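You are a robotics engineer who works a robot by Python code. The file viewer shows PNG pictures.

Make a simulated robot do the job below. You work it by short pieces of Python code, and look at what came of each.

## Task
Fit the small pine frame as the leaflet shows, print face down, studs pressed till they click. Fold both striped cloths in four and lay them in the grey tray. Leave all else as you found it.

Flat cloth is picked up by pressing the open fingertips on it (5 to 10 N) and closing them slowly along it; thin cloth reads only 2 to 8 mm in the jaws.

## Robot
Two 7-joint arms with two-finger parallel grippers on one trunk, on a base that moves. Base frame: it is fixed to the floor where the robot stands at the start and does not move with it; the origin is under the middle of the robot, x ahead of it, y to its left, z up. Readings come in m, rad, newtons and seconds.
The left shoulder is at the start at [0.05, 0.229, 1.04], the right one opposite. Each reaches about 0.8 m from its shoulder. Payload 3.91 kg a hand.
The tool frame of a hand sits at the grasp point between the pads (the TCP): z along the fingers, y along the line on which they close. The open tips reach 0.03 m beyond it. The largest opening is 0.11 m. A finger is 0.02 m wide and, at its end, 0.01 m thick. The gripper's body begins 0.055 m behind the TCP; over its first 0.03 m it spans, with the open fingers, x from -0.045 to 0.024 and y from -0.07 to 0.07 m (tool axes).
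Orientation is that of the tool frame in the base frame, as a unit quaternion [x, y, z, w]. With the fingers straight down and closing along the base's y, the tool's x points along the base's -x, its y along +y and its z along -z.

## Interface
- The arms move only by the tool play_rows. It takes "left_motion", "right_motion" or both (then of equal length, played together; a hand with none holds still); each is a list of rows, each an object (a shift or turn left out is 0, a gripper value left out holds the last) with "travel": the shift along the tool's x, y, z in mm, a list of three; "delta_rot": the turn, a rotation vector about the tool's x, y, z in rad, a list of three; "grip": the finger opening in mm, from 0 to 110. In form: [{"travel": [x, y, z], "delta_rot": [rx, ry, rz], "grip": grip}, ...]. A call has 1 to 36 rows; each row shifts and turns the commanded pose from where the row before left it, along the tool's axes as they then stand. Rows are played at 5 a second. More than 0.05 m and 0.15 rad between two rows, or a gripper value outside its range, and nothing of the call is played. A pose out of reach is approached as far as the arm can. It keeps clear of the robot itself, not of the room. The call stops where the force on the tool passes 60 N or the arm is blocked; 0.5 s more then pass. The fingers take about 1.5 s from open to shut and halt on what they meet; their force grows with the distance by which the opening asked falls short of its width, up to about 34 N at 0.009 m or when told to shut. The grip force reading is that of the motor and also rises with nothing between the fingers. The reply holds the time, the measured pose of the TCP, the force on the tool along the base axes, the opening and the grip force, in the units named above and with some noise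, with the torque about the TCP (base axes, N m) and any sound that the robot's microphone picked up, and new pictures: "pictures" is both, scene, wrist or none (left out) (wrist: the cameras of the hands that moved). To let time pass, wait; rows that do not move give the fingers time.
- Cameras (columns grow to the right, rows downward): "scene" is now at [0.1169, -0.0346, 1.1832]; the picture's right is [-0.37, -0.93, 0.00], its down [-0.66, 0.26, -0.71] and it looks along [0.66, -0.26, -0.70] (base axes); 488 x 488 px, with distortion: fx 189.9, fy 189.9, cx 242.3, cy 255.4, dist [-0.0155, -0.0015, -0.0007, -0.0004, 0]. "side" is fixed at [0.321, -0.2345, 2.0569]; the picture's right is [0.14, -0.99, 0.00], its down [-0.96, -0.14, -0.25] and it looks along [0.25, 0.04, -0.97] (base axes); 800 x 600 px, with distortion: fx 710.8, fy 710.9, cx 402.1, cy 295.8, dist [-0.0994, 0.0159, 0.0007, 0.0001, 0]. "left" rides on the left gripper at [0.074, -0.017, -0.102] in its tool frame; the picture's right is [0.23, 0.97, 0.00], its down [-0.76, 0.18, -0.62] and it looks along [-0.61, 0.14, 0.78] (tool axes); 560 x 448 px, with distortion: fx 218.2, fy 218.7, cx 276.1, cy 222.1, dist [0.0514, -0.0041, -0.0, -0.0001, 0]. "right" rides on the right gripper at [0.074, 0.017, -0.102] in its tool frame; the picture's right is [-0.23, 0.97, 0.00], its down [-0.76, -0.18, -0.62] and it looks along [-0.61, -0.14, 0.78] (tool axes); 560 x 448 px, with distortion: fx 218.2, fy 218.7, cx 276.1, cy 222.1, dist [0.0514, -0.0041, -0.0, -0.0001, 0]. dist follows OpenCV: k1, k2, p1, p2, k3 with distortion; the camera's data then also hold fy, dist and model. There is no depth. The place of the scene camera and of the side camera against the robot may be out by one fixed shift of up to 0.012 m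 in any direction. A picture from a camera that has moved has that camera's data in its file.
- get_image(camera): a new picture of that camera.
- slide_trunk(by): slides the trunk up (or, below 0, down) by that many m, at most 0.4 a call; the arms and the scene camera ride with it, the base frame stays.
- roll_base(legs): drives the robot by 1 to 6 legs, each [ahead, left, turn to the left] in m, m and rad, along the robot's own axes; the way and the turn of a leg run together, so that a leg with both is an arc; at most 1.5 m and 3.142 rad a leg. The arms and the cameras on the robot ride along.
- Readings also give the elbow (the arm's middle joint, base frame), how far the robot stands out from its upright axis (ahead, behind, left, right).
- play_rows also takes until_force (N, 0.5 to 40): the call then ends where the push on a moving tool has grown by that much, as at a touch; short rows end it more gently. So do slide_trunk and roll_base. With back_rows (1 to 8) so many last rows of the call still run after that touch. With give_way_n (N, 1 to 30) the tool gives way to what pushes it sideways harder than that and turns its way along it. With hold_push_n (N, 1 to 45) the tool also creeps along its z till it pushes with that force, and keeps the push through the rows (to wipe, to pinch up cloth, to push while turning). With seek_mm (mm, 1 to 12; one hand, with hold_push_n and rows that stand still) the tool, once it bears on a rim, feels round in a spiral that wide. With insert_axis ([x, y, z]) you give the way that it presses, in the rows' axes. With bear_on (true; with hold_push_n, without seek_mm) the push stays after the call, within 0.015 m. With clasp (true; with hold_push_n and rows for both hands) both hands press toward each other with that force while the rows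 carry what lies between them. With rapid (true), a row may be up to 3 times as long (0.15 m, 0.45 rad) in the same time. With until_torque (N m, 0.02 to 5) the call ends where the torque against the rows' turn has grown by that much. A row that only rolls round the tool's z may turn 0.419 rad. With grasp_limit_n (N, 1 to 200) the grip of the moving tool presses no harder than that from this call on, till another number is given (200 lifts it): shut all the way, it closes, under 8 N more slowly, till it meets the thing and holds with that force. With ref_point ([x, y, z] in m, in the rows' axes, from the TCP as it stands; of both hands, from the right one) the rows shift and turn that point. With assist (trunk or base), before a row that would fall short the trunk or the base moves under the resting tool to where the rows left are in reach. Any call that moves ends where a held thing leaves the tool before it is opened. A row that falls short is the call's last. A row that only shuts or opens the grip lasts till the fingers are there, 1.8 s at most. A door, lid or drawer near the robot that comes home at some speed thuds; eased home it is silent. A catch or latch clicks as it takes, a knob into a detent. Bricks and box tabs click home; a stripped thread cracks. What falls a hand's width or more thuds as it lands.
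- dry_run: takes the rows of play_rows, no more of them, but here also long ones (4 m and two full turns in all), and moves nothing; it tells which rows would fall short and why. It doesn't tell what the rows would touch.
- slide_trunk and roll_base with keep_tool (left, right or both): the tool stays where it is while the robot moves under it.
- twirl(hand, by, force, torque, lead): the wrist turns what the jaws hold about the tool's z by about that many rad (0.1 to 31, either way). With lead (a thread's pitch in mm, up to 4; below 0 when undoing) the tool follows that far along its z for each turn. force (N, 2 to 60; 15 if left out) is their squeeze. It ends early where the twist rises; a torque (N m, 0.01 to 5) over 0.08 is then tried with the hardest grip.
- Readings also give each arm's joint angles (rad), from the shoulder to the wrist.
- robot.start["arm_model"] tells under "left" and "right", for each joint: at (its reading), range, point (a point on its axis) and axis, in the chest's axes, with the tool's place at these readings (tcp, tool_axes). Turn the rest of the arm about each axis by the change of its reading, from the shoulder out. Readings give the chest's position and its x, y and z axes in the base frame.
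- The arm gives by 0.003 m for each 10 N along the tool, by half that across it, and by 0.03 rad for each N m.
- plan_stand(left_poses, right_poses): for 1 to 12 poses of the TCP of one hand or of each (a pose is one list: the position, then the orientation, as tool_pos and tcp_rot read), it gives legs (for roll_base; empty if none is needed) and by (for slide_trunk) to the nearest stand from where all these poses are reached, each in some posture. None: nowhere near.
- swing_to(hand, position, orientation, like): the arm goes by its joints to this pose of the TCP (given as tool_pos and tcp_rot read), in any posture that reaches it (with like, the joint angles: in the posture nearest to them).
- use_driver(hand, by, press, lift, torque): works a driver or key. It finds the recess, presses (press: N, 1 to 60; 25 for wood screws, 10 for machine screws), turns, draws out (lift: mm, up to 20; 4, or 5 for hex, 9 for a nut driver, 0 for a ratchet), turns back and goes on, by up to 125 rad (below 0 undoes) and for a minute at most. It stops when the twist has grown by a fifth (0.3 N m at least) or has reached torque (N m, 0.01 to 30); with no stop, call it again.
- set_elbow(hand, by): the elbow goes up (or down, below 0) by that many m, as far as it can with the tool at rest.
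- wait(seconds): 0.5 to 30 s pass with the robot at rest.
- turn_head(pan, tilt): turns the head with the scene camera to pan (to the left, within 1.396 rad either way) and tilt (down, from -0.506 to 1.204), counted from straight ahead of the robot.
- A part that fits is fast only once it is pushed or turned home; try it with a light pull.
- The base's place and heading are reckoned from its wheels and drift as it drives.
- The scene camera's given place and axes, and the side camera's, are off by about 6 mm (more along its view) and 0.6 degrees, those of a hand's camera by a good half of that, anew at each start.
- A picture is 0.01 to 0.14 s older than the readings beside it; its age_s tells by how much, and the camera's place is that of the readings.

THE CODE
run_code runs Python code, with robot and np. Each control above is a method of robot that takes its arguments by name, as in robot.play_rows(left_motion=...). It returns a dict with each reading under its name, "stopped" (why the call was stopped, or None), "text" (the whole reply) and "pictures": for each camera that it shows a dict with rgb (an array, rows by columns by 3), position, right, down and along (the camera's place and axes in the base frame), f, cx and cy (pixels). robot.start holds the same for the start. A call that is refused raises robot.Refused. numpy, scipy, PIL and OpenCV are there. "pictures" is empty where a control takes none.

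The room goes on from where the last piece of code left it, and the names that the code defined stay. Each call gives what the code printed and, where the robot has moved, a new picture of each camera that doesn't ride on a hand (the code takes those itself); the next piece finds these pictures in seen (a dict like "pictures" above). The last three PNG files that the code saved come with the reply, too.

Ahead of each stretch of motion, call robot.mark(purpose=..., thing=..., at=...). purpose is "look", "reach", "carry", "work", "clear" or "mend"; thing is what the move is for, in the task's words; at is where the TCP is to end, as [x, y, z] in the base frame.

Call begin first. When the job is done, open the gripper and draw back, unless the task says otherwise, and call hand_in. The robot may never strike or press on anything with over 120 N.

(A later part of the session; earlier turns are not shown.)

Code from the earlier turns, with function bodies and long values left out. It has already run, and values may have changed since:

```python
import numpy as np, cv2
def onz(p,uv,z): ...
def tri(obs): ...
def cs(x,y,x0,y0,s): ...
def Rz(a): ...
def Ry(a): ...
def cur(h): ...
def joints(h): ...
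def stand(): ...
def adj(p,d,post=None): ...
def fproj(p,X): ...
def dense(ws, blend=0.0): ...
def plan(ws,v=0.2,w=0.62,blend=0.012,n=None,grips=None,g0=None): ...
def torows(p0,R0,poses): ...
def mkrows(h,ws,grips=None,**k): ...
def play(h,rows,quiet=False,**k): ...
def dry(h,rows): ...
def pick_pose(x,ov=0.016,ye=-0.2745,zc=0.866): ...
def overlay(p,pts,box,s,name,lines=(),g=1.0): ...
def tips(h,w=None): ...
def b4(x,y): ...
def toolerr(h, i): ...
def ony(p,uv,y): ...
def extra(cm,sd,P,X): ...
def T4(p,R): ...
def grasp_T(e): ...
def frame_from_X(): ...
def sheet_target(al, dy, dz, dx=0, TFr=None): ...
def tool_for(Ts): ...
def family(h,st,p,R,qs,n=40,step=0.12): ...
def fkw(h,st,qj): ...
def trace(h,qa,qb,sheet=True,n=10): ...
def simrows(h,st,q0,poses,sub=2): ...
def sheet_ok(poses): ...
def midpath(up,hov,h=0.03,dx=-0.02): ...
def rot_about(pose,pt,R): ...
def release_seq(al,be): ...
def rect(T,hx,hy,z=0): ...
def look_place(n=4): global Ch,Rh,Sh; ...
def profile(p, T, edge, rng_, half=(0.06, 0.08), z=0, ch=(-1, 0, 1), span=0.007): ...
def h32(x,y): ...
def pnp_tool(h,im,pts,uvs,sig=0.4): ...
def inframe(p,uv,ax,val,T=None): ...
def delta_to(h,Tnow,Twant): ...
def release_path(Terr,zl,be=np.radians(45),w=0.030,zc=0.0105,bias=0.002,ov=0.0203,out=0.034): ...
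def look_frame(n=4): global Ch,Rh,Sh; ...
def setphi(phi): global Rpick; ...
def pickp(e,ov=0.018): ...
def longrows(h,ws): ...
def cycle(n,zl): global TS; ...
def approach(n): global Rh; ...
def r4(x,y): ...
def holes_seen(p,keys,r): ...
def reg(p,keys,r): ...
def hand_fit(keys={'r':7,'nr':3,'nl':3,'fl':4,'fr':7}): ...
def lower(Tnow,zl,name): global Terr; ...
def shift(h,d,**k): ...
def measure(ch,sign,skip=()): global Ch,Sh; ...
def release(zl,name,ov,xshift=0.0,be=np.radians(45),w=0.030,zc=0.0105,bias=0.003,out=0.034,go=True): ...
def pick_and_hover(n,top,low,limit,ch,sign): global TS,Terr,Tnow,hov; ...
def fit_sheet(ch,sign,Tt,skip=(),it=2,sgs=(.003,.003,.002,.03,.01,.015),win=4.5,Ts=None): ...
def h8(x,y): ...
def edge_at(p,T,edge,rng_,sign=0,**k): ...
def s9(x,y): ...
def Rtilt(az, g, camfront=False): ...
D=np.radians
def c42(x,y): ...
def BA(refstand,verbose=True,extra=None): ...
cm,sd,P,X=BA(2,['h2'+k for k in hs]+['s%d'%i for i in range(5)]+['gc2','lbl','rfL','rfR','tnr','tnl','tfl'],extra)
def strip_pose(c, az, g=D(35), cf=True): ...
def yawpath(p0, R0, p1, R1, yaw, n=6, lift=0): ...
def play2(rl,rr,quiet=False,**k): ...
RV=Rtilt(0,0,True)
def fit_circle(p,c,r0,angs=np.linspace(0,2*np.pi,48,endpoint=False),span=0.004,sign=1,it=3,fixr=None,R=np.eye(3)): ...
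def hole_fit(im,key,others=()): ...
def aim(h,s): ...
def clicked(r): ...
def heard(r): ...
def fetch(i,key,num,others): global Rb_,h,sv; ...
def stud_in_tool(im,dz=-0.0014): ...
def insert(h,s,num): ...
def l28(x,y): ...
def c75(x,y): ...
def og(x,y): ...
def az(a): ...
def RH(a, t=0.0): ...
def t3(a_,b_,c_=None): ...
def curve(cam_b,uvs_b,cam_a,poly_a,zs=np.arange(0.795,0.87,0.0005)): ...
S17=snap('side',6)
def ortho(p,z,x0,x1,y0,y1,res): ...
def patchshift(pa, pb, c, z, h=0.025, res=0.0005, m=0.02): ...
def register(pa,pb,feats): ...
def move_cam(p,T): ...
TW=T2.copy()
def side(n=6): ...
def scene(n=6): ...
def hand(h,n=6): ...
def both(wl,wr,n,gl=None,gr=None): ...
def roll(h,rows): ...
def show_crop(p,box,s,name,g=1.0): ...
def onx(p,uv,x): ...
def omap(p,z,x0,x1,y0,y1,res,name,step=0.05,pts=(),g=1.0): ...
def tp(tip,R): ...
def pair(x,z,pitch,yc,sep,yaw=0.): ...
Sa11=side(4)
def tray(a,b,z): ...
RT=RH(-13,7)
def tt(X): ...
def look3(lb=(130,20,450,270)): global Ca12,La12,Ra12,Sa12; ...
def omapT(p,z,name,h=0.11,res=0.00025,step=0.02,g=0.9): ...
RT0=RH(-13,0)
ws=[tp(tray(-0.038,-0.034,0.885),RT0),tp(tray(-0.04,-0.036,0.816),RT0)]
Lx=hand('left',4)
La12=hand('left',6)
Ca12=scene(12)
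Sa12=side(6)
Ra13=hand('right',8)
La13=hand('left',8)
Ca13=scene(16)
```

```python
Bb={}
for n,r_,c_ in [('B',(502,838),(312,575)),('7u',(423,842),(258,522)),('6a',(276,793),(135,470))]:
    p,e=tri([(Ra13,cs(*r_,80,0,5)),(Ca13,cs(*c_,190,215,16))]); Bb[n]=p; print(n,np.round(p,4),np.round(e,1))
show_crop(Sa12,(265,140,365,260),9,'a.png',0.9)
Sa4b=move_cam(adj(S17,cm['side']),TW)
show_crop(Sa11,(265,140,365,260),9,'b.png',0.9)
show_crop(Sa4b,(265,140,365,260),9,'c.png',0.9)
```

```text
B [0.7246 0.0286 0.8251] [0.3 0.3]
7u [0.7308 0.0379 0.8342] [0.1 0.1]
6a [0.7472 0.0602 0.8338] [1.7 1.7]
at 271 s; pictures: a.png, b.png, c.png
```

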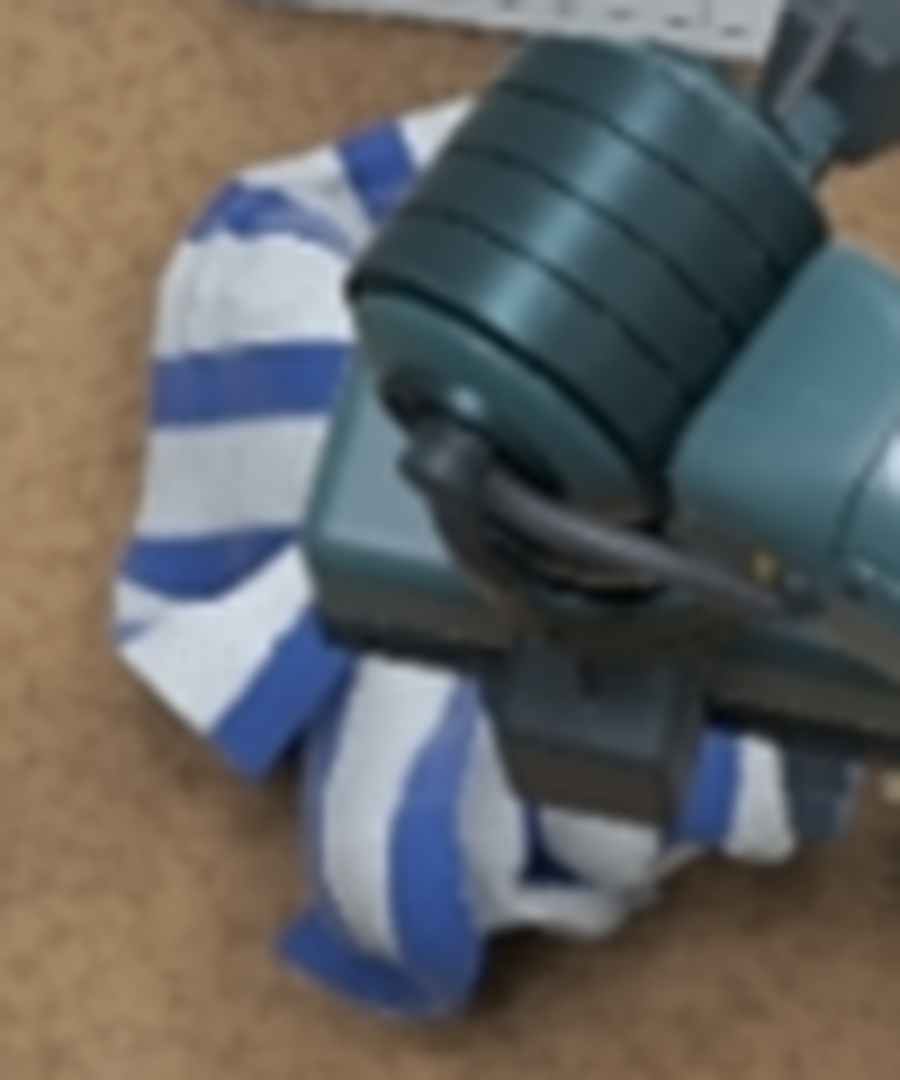

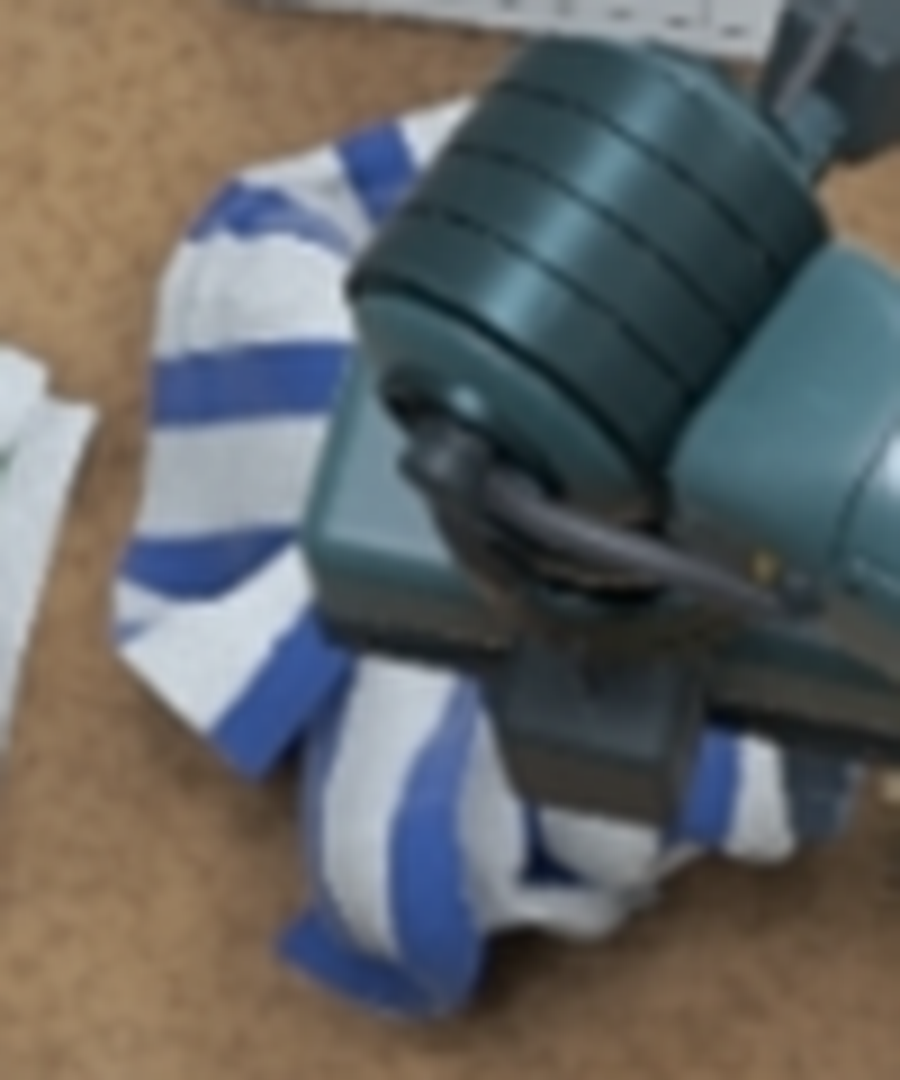

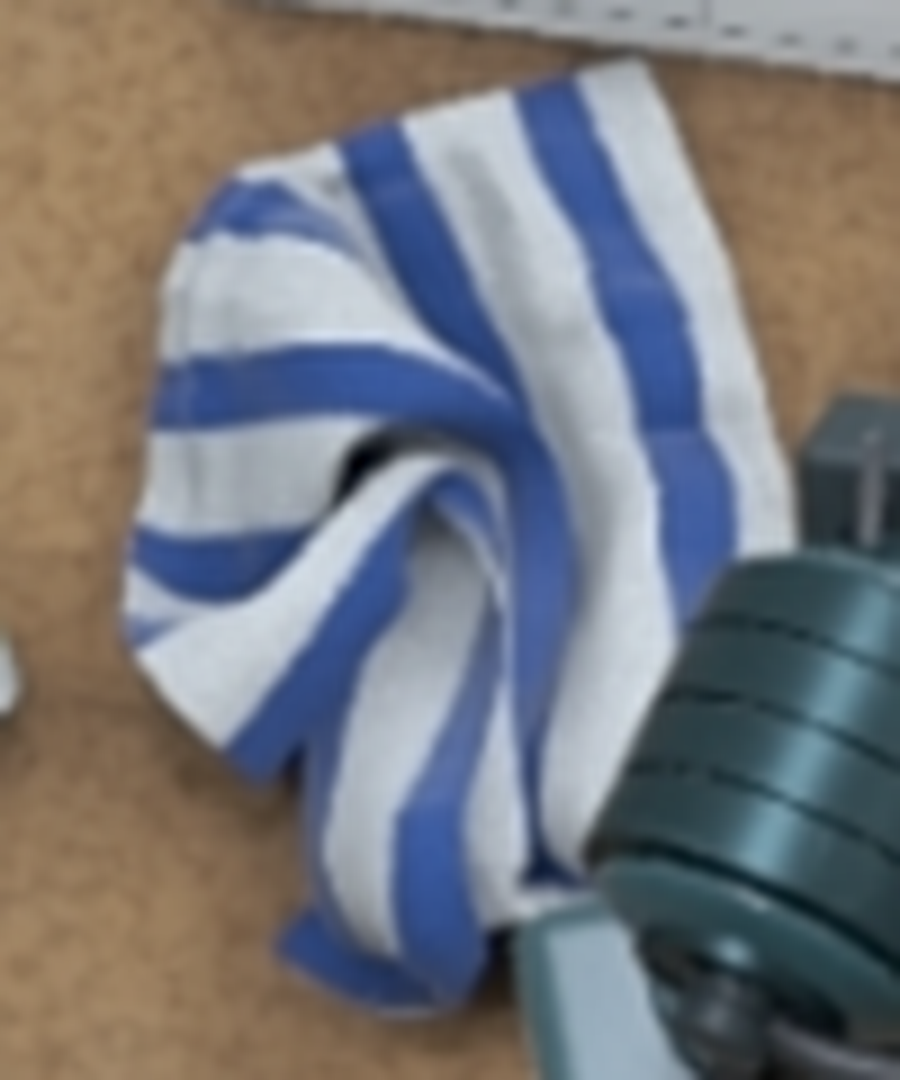

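```python
def RHp(a,t): return Rz(D(a))@Ry(-D(t))@RV
print(np.abs(RHp(20,15)-RH(20,15)).max())
tipB=np.array([0.7246,0.0286,0.821])+0.017*az(50)+0.015*az(-40); tipB[2]=0.821
print(tipB)
for a,t in ((140,-12),(135,-14),(130,-14),(135,-20)):
    Rb=RHp(a,t); g=tp(tipB,Rb); pre=tp(tipB+[0,0,0.045],Rb)
    p0,R0=cur('left')
    ws=[(p0+(pre[0]-p0)*k/4+[0,0,0.01*np.sin(np.pi*k/4)],RHp(-13+(a+13)*k/4,7+(t-7)*k/4)) for k in (1,2,3,4)]+[g]
    q,err=simrows('left',stand(),joints('left'),ws,sub=8); print(a,t,np.round(q[-2:],2),err)
```

```text
1.2816366932271663e-18
[0.747 0.032 0.821]
140 -12 [[ 1.74 -0.15 -1.98  0.87 -1.15  1.15  2.98]
 [ 1.67 -0.17 -2.05  0.85 -1.15  1.07  2.98]] 0.03661017052642523
135 -14 [[ 1.73 -0.12 -1.95  0.91 -1.17  1.12  2.98]
 [ 1.66 -0.13 -2.    0.89 -1.19  1.05  2.98]] 0.015830264686224435
130 -14 [[ 1.72 -0.11 -1.93  0.89 -1.17  1.14  2.94]
 [ 1.64 -0.13 -1.97  0.87 -1.2   1.07  2.93]] 0.0003316276578331885
135 -20 [[ 1.75 -0.03 -1.97  1.06 -1.19  0.97  2.98]
 [ 1.69 -0.06 -2.04  1.03 -1.19  0.88  2.98]] 0.029280492432280997
at 271 s; pictures: none, as the robot has not moved
```

```python
aB,tB=130,-14
Rb=RHp(aB,tB)
tipB=np.array([0.7246,0.0286,0.0])+0.019*az(41)+0.011*az(-49)+[0,0,0.821]
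pre=tp(tipB-0.045*Rb[:,2],Rb)
p0,R0=cur('left')
ws=[(p0+(pre[0]-p0)*np.array([k/4,k/4,(k/4)**2]),RHp(-13+(aB+13)*k/4,7+(tB-7)*k/4)) for k in (1,2,3,4)]
rl=mkrows('left',ws,grips=[30,42,42,42],w=0.7)
rr=mkrows('right',[(np.array([0.71,-0.15,0.945]),RH(0,0))],grips=[34],n=8); rr+=[{}]*(len(rl)-len(rr))
print(len(rl))
d=robot.dry_run(left_motion=rl+mkrows('left',[(p0,R0)],n=1)[:0],right_motion=rr); print(d['text'][:600])
if 'every row is in reach' in d['text']:
    robot.mark(purpose='reach',thing='blue striped cloth',at=tp(tipB,Rb)[0].tolist())
    r=play2(rl,rr)
    La14=hand('left',6); Ca14=scene(8); Ra14=hand('right',6)
    overlay(La14,list(Bb.values()),(130,60,430,300),4,'a.png'); overlay(Ra14,list(Bb.values()),(40,0,340,240),4,'b.png')
    print(np.round(tips('left'),4))
```

```text
20
every row is in reach
t 275.0 stopped: None
  left pos [0.735  0.0467 0.8924] z [ 0.158 -0.193 -0.968] F [0.4, 0.0, 0.9] T [0.02, 0.07, -0.01] w 0.0423 gf 0.2 q [ 1.73 -0.06 -1.94  0.98 -1.17  1.11  2.97]
  right pos [ 0.7097 -0.1498  0.9453] z [ 0.002 -0.002 -1.   ] F [-0.8, 0.1, -0.4] T [-0.01, -0.11, 0.01] w 0.0335 gf 0.0 q [ 1.57  0.91 -1.44  1.69 -1.56  1.7   1.04]
  > left joints allow a turn about the tool's z of: [5.934, 0.0]
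  > right joints allow a turn about the tool's z of: [1.92, -4.014]
  elbows [0.4689, 0.2611, 1.1341] [0.542, -0.396, 1.095] chest z 1.0921
[[0.7496 0.062  0.8607]
 [0.7572 0.0685 0.8607]
 [0.7173 0.0346 0.861 ]
 [0.7097 0.0281 0.861 ]
 [0.7621 0.0472 0.8657]
 [0.7697 0.0537 0.8657]
 [0.7299 0.0198 0.8659]
 [0.7223 0.0134 0.866 ]]
at 275 s; pictures: scene, side, a.png, b.png
```

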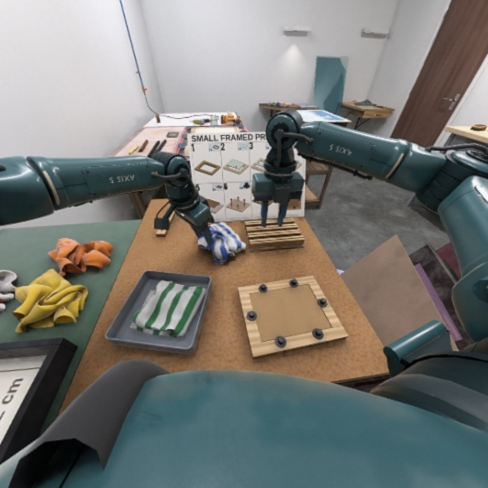

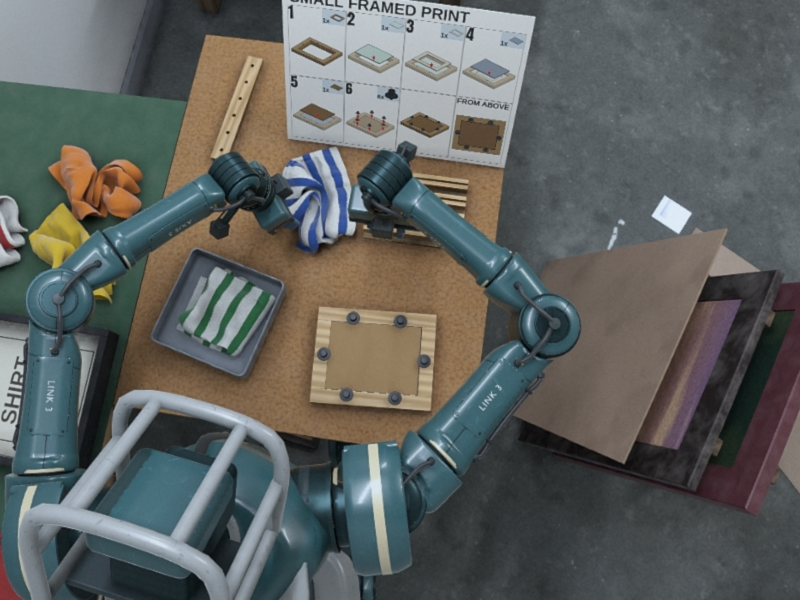

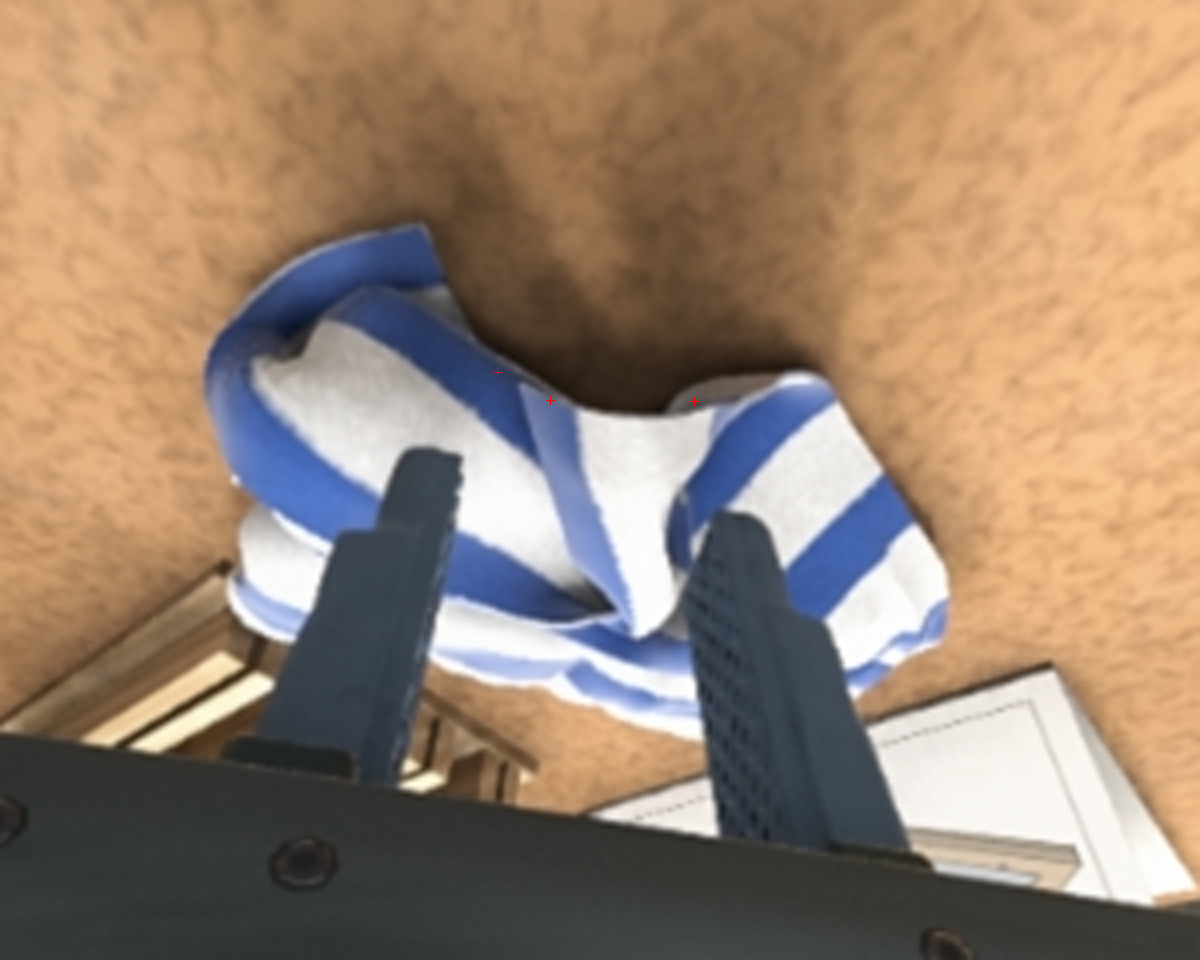

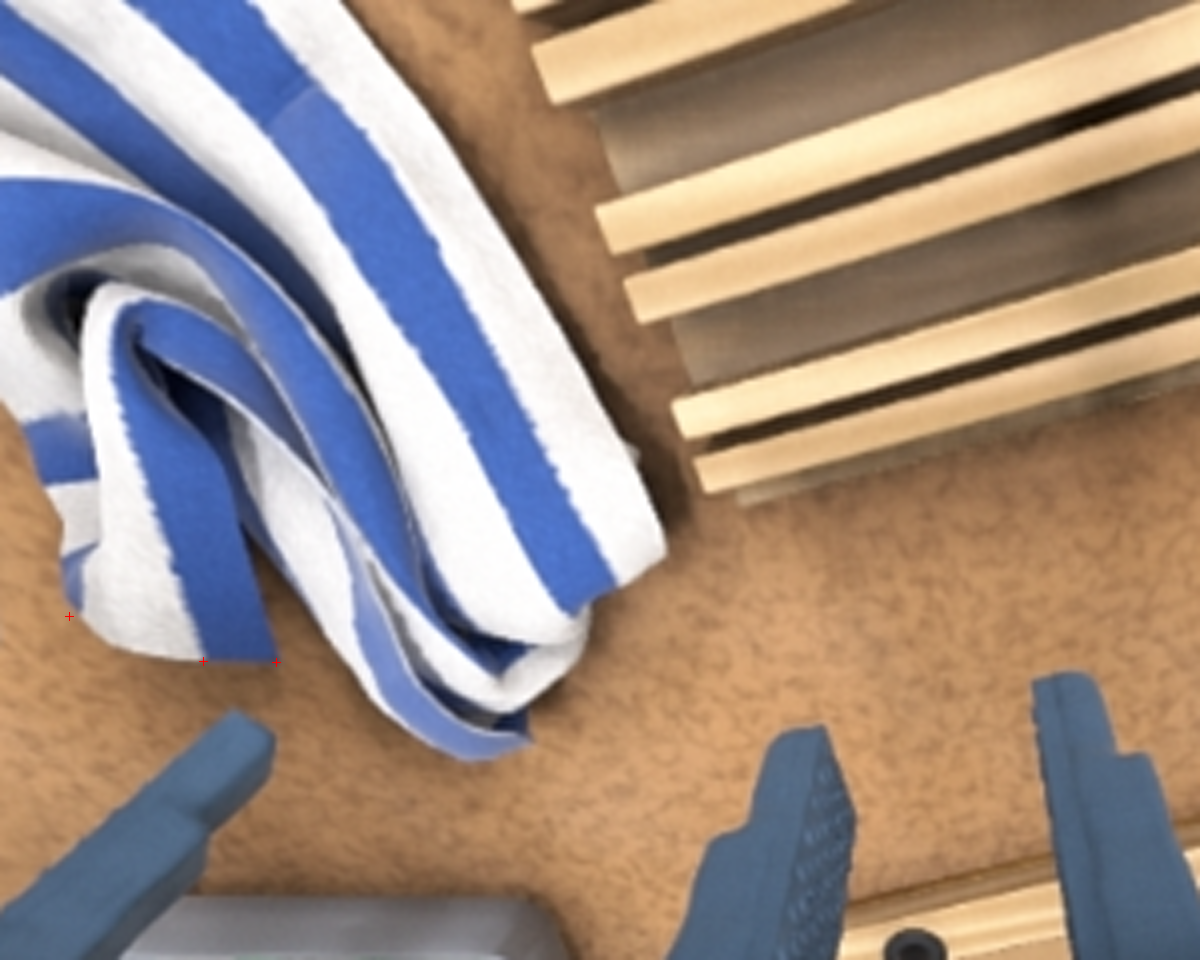

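```python
Bl=onz(La14,cs(519,382,130,60,4),0.827); print(Bl,onz(La14,cs(577,408,130,60,4),0.836),onz(La14,cs(716,408,130,60,4),0.836))
tipB=Bl+0.018*az(41)+0.011*az(-49); tipB[2]=0.8225
print(tipB)
rows=mkrows('left',[tp(tipB,Rb)],grips=[42],v=0.06)
d=robot.dry_run(left_motion=rows); print(d['text'][:300])
if 'every row is in reach' in d['text']:
    r=play('left',rows,quiet=True)
    Lx=hand('left',4); show_crop(Lx,(130,60,430,300),4,'a.png')
    robot.mark(purpose='work',thing='blue striped cloth',at=tp(tipB,Rb)[0].tolist())
    r=play('left',[{'grip':g} for g in (35,28,21,14)]+[{'grip':0},{},{}])
    La15=hand('left',4); Ra15=hand('right',4)
    show_crop(La15,(130,60,430,300),4,'b.png'); show_crop(Ra15,(0,0,300,240),4,'c.png')
```

```text
[0.7279 0.0317 0.827 ] [0.7344 0.042  0.836 ] [0.7496 0.0635 0.836 ]
[0.7487 0.0352 0.8225]
every row is in reach
t 279.6 stopped: None
  left pos [0.7442 0.0411 0.8507] z [ 0.154 -0.185 -0.971] F [0.4, 0.1, 1.2] T [0.02, 0.08, 0.0] w 0.0025 gf 33.9 q [ 1.64 -0.13 -1.96  0.86 -1.19  1.08  2.91]
  > left joints allow a turn about the tool's z of: [5.934, -0.175]
at 280 s; pictures: scene, side, a.png, b.png, c.png
```

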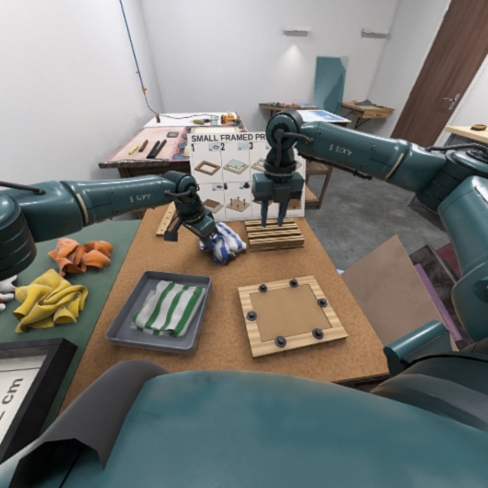

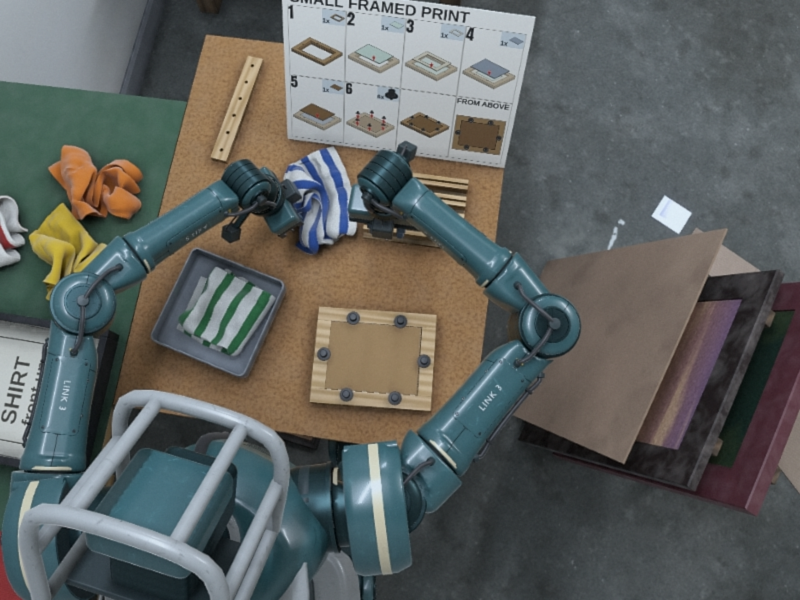

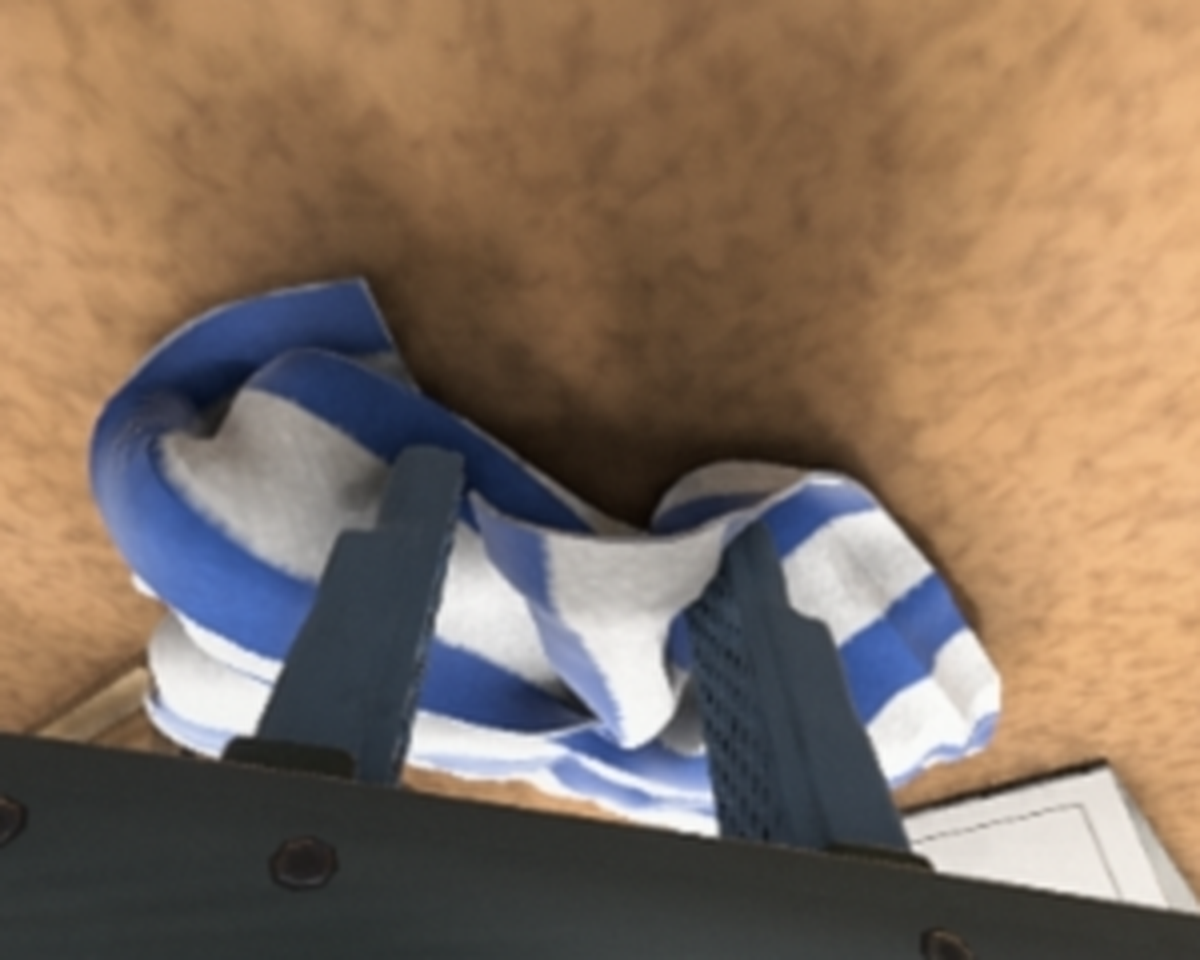

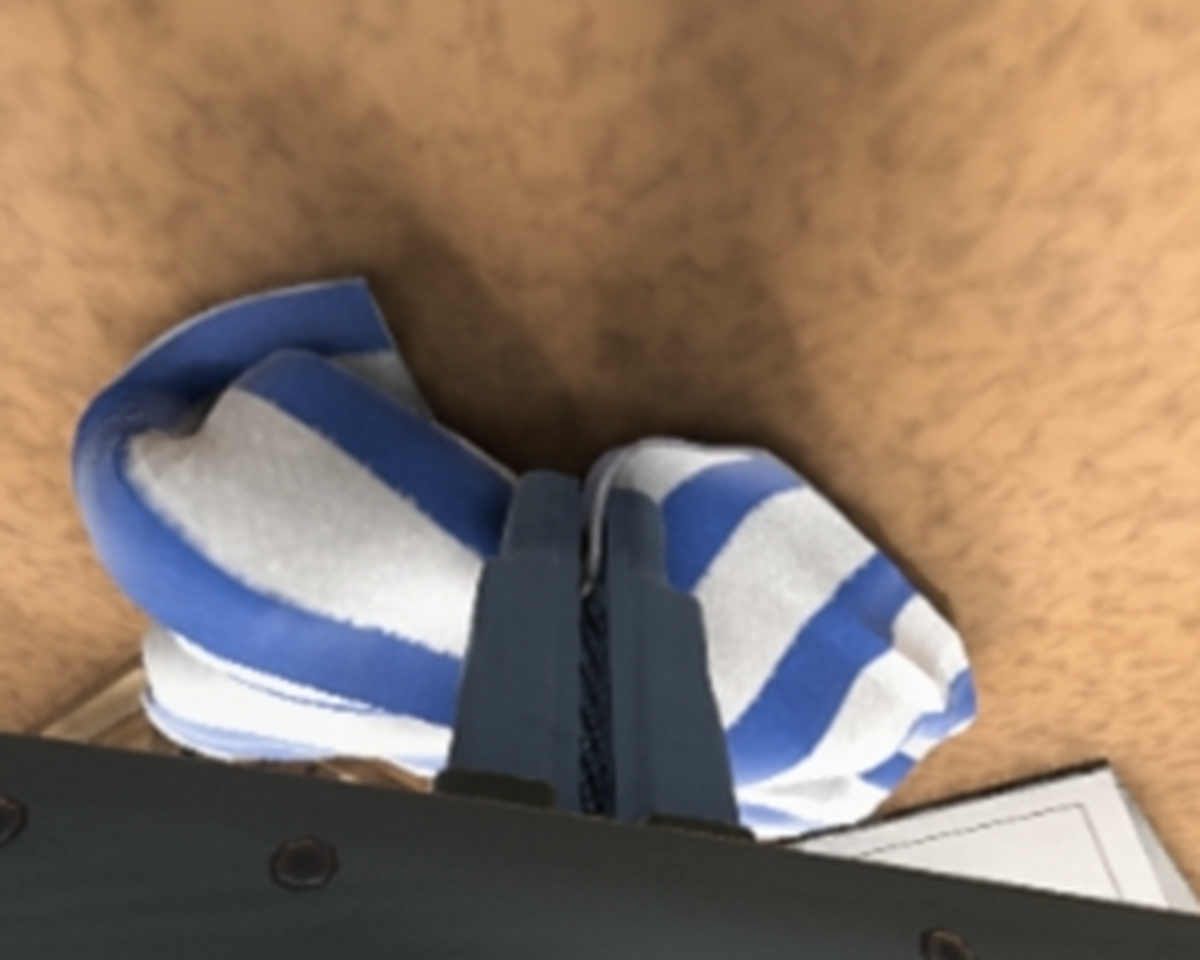

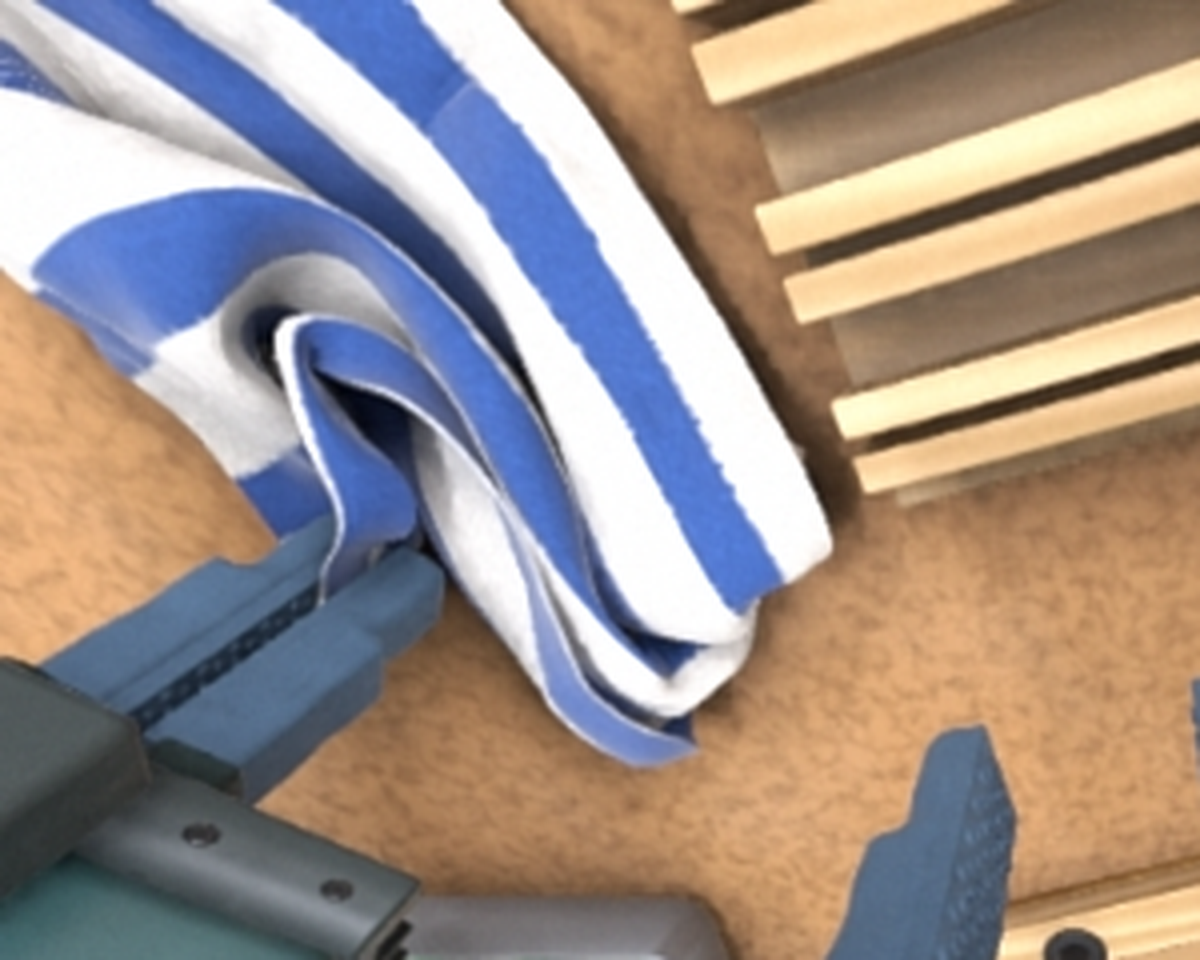

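```python
ws=[tp([0.735,0.055,0.856],RHp(112,-11)),tp([0.70,0.115,0.868],RHp(70,-4)),tp([0.69,0.18,0.868],RHp(42,0)),tp([0.69,0.238,0.862],RHp(22,3))]
rows=mkrows('left',ws,v=0.09,w=0.6)
d=robot.dry_run(left_motion=rows); print(len(rows),d['text'][:300])
if 'every row is in reach' in d['text']:
    robot.mark(purpose='work',thing='blue striped cloth',at=ws[-1][0].tolist())
    r=play('left',rows)
    La16=hand('left',6); Ca16=scene(10); Sa16=side(6)
    show_crop(La16,(160,0,560,300),3,'a.png'); show_crop(Ca16,(110,195,250,300),9,'b.png',0.85); show_crop(Sa16,(160,135,350,280),6.5,'c.png',0.9)
```

```text
18 every row is in reach
t 283.7 stopped: None
  left pos [0.6874 0.2375 0.8909] z [ 0.048  0.026 -0.999] F [0.2, -0.4, 0.6] T [0.04, 0.01, 0.04] w 0.0025 gf 33.7 q [ 1.75  0.36 -1.92  1.28 -1.37  1.33  1.  ]
  > left joints allow a turn about the tool's z of: [4.014, -2.094]
at 284 s; pictures: scene, side, a.png, b.png, c.png
```

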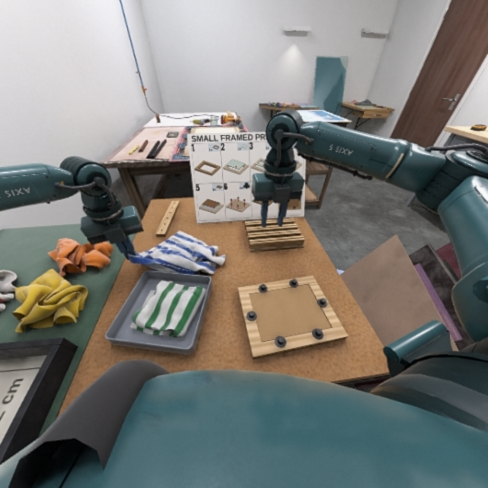

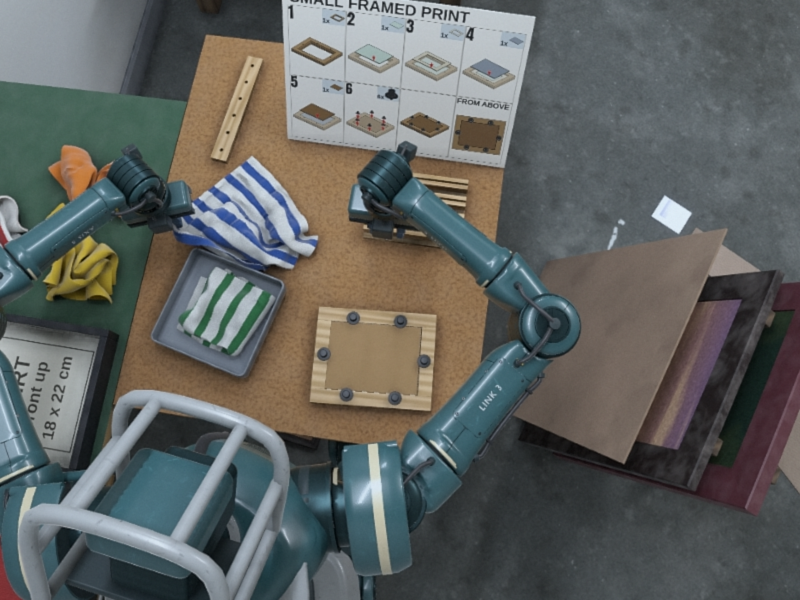

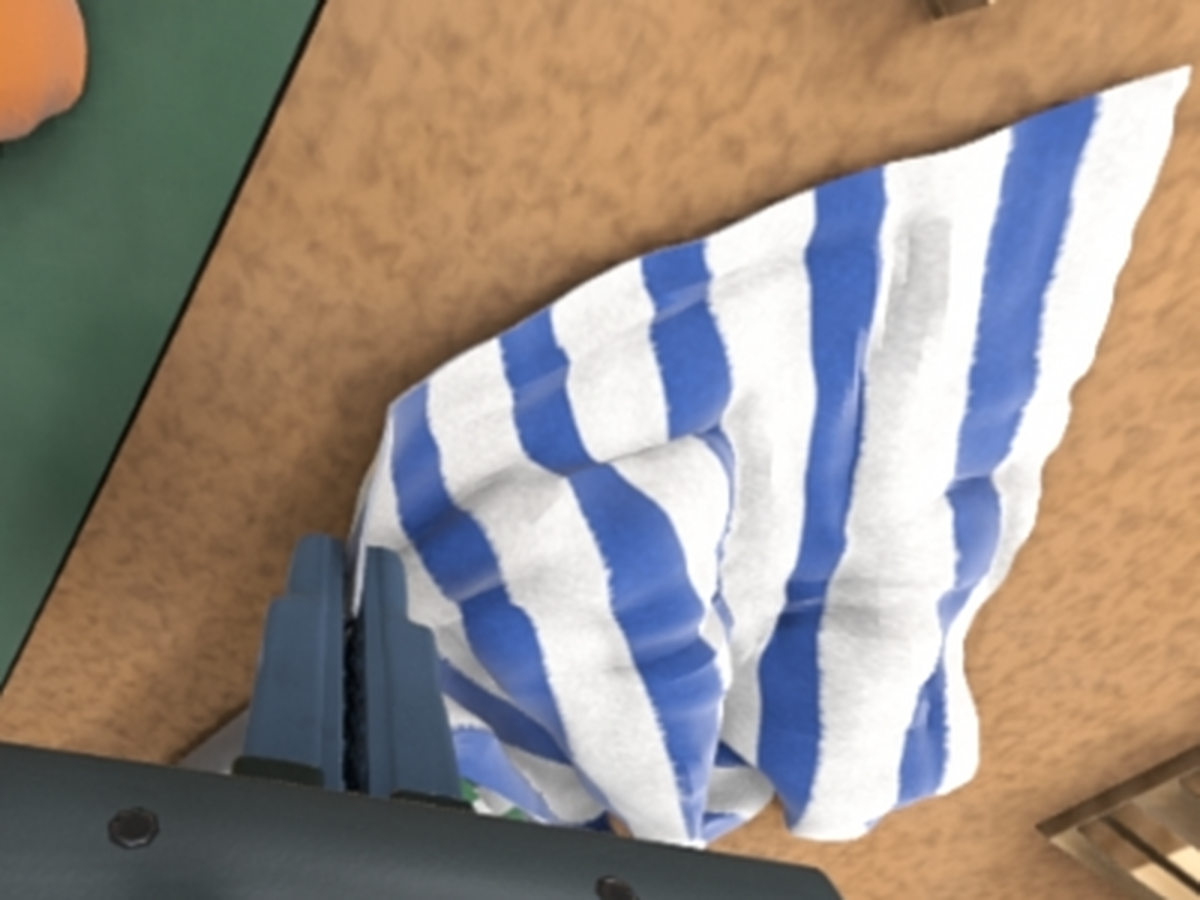

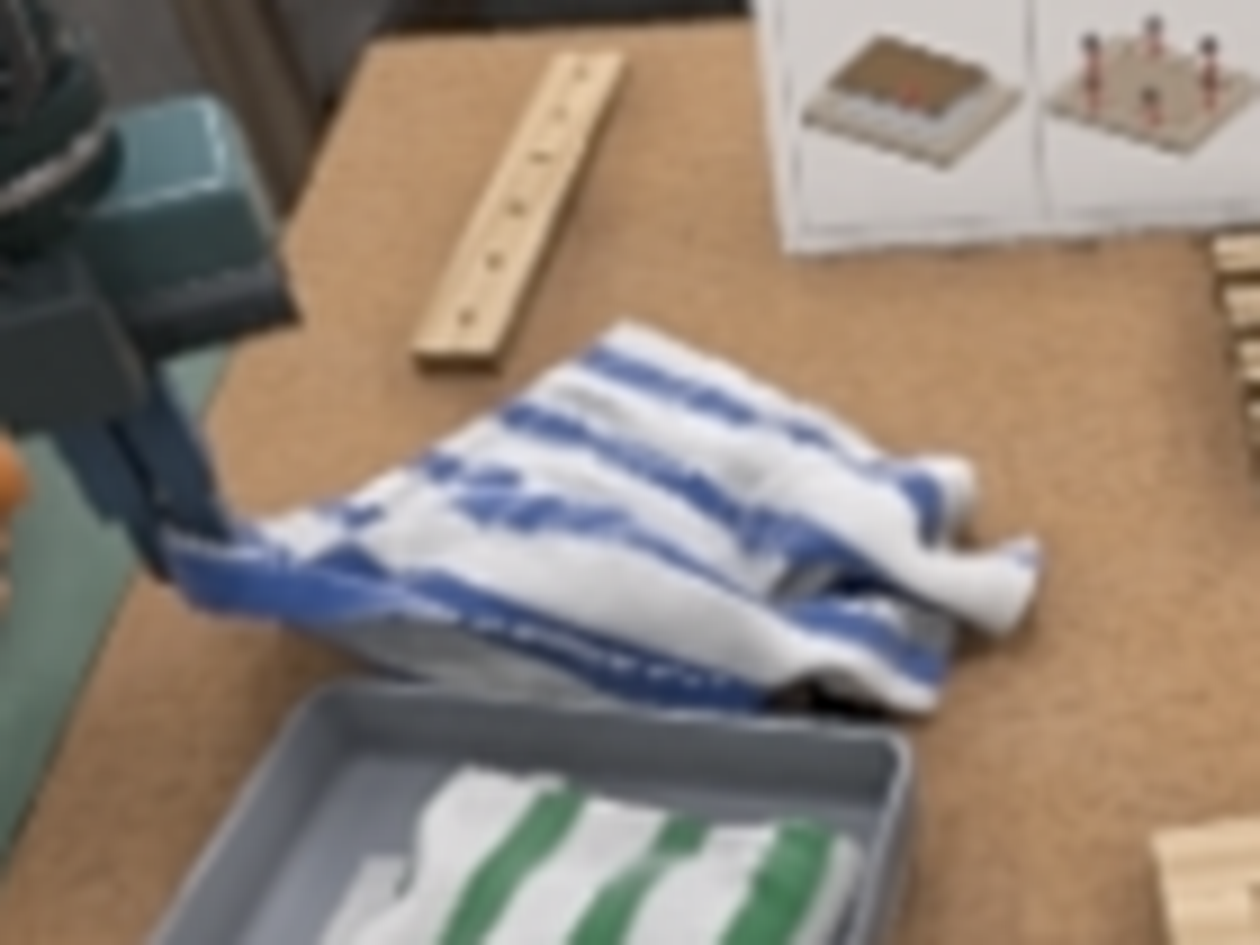

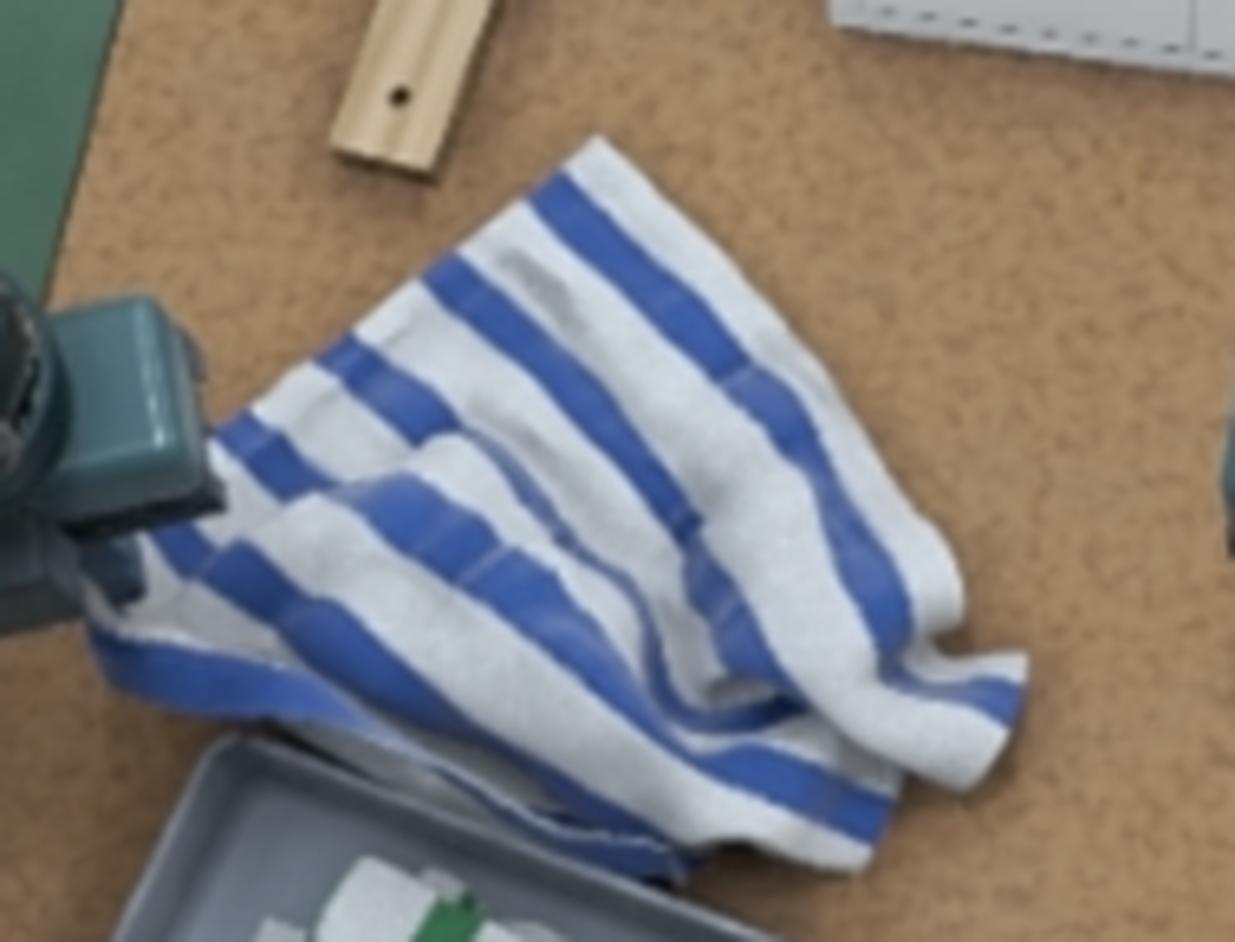

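```python
Fb={}
for n,l_,c_,s_ in [('A',(1190,66),(625,318),(598,133)),('1b',(1100,95),(598,345),(563,168)),('1a',(1012,127),(578,362),(526,200)),('2b',(885,165),(522,400),(455,252)),('2a',(815,190),(495,415),(420,277)),('3b',(706,240),(435,452),(352,333)),('5a',(390,405),None,None)]:
    if c_ is None: continue
    p,e=tri([(La16,cs(*l_,160,0,3)),(Ca16,cs(*c_,110,195,9)),(Sa16,cs(*s_,160,135,6.5))]); Fb[n]=p; print(n,np.round(p,4),np.round(e,1))
    p,e=tri([(Ca16,cs(*c_,110,195,9)),(Sa16,cs(*s_,160,135,6.5))]); Fb[n]=p; print('   ',np.round(p,4),np.round(e,1))
print(onz(Sa16,cs(710,240,160,135,6.5),0.803))
u=Fb['2a']-Fb['A']; au=np.degrees(np.arctan2(u[1],u[0])); print(au)
for t in (18,22,26,30):
    tipA=Fb['A']+0.019*az(au)+0.010*az(au+90); tipA[2]=0.804
    Ra_=RHp(au-90,t); g=tp(tipA,Ra_); p0,R0=cur('right')
    ws=[(p0+(g[0]+[0,0,0.05]-p0)*k/3,RHp((au-90)*k/3,t*k/3)) for k in (1,2,3)]+[g]
    q,err=simrows('right',stand(),joints('right'),ws,sub=8); print(t,np.round(q[-1],2),err)
```

```text
A [0.8635 0.1393 0.8063] [1.3 1.8 0.7]
    [0.8615 0.138  0.8096] [0.7 0.7]
1b [0.8524 0.1485 0.8033] [0.4 0.8 0.6]
    [0.8509 0.1477 0.8052] [0.3 0.3]
1a [0.8414 0.1567 0.8024] [1.7 2.9 1.4]
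    [0.8383 0.1545 0.8075] [1.5 1.5]
2b [0.8222 0.1744 0.8022] [0.9 1.8 1.1]
    [0.82   0.1729 0.8054] [1.1 1.1]
2a [0.812  0.1829 0.803 ] [2.2 2.8 0.6]
    [0.81   0.1808 0.8072] [1.1 1.1]
3b [0.7903 0.1985 0.8065] [1.2 1.2 0.3]
    [0.7892 0.1972 0.8088] [0.2 0.2]
[0.8353 0.1007 0.803 ]
140.24088015759435
18 [ 1.41 -0.11 -1.44  0.35 -1.72  1.16 -0.16] 0.003803952799773573
22 [ 1.38  0.01 -1.45  0.59 -1.76  1.1  -0.04] 0.0021480654881346176
26 [ 1.36  0.09 -1.45  0.74 -1.8   1.03  0.04] 0.0014440510807378817
30 [ 1.34  0.16 -1.46  0.86 -1.84  0.96  0.1 ] 0.00116420093321859
at 284 s; pictures: none, as the robot has not moved
```

```python
au=141; Ra_=RHp(au-90,28)
A0=np.array([0.862,0.138,0.0])
tipA=A0+0.023*az(au)+0.008*az(au+90)+[0,0,0.806]
pre=tp(tipA+[0,0,0.035],Ra_); p0,R0=cur('right')
ws=[(p0+(pre[0]-p0)*np.array([0.5,0.55,0.25]),RHp(27,15)),pre]
rows=mkrows('right',ws,grips=[30,30],v=0.2)
d=robot.dry_run(right_motion=rows); print(len(rows),d['text'][:300])
if 'every row is in reach' in d['text']:
    robot.mark(purpose='reach',thing='blue striped cloth',at=tp(tipA,Ra_)[0].tolist())
    r=play('right',rows)
    Ra17=hand('right',6)
    p,R=cur('right')
    land=[np.array(t_)-[0,0,0.035] for t_ in tips('right')]
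    overlay(Ra17,[Fb[k] for k in ('A','1b','1a','2b')]+land,(130,60,430,300),4,'a.png')
    for uv in (): pass
```

```text
10 every row is in reach
t 286.1 stopped: None
  right pos [0.8308 0.1359 0.8663] z [ 0.292  0.366 -0.883] F [-0.4, 0.2, 0.0] T [-0.01, -0.05, -0.03] w 0.0306 gf 0.1 q [ 1.41  0.14 -1.43  0.83 -1.8   1.06  0.07]
  > right joints allow a turn about the tool's z of: [2.967, -2.967]
at 286 s; pictures: scene, side, a.png
```

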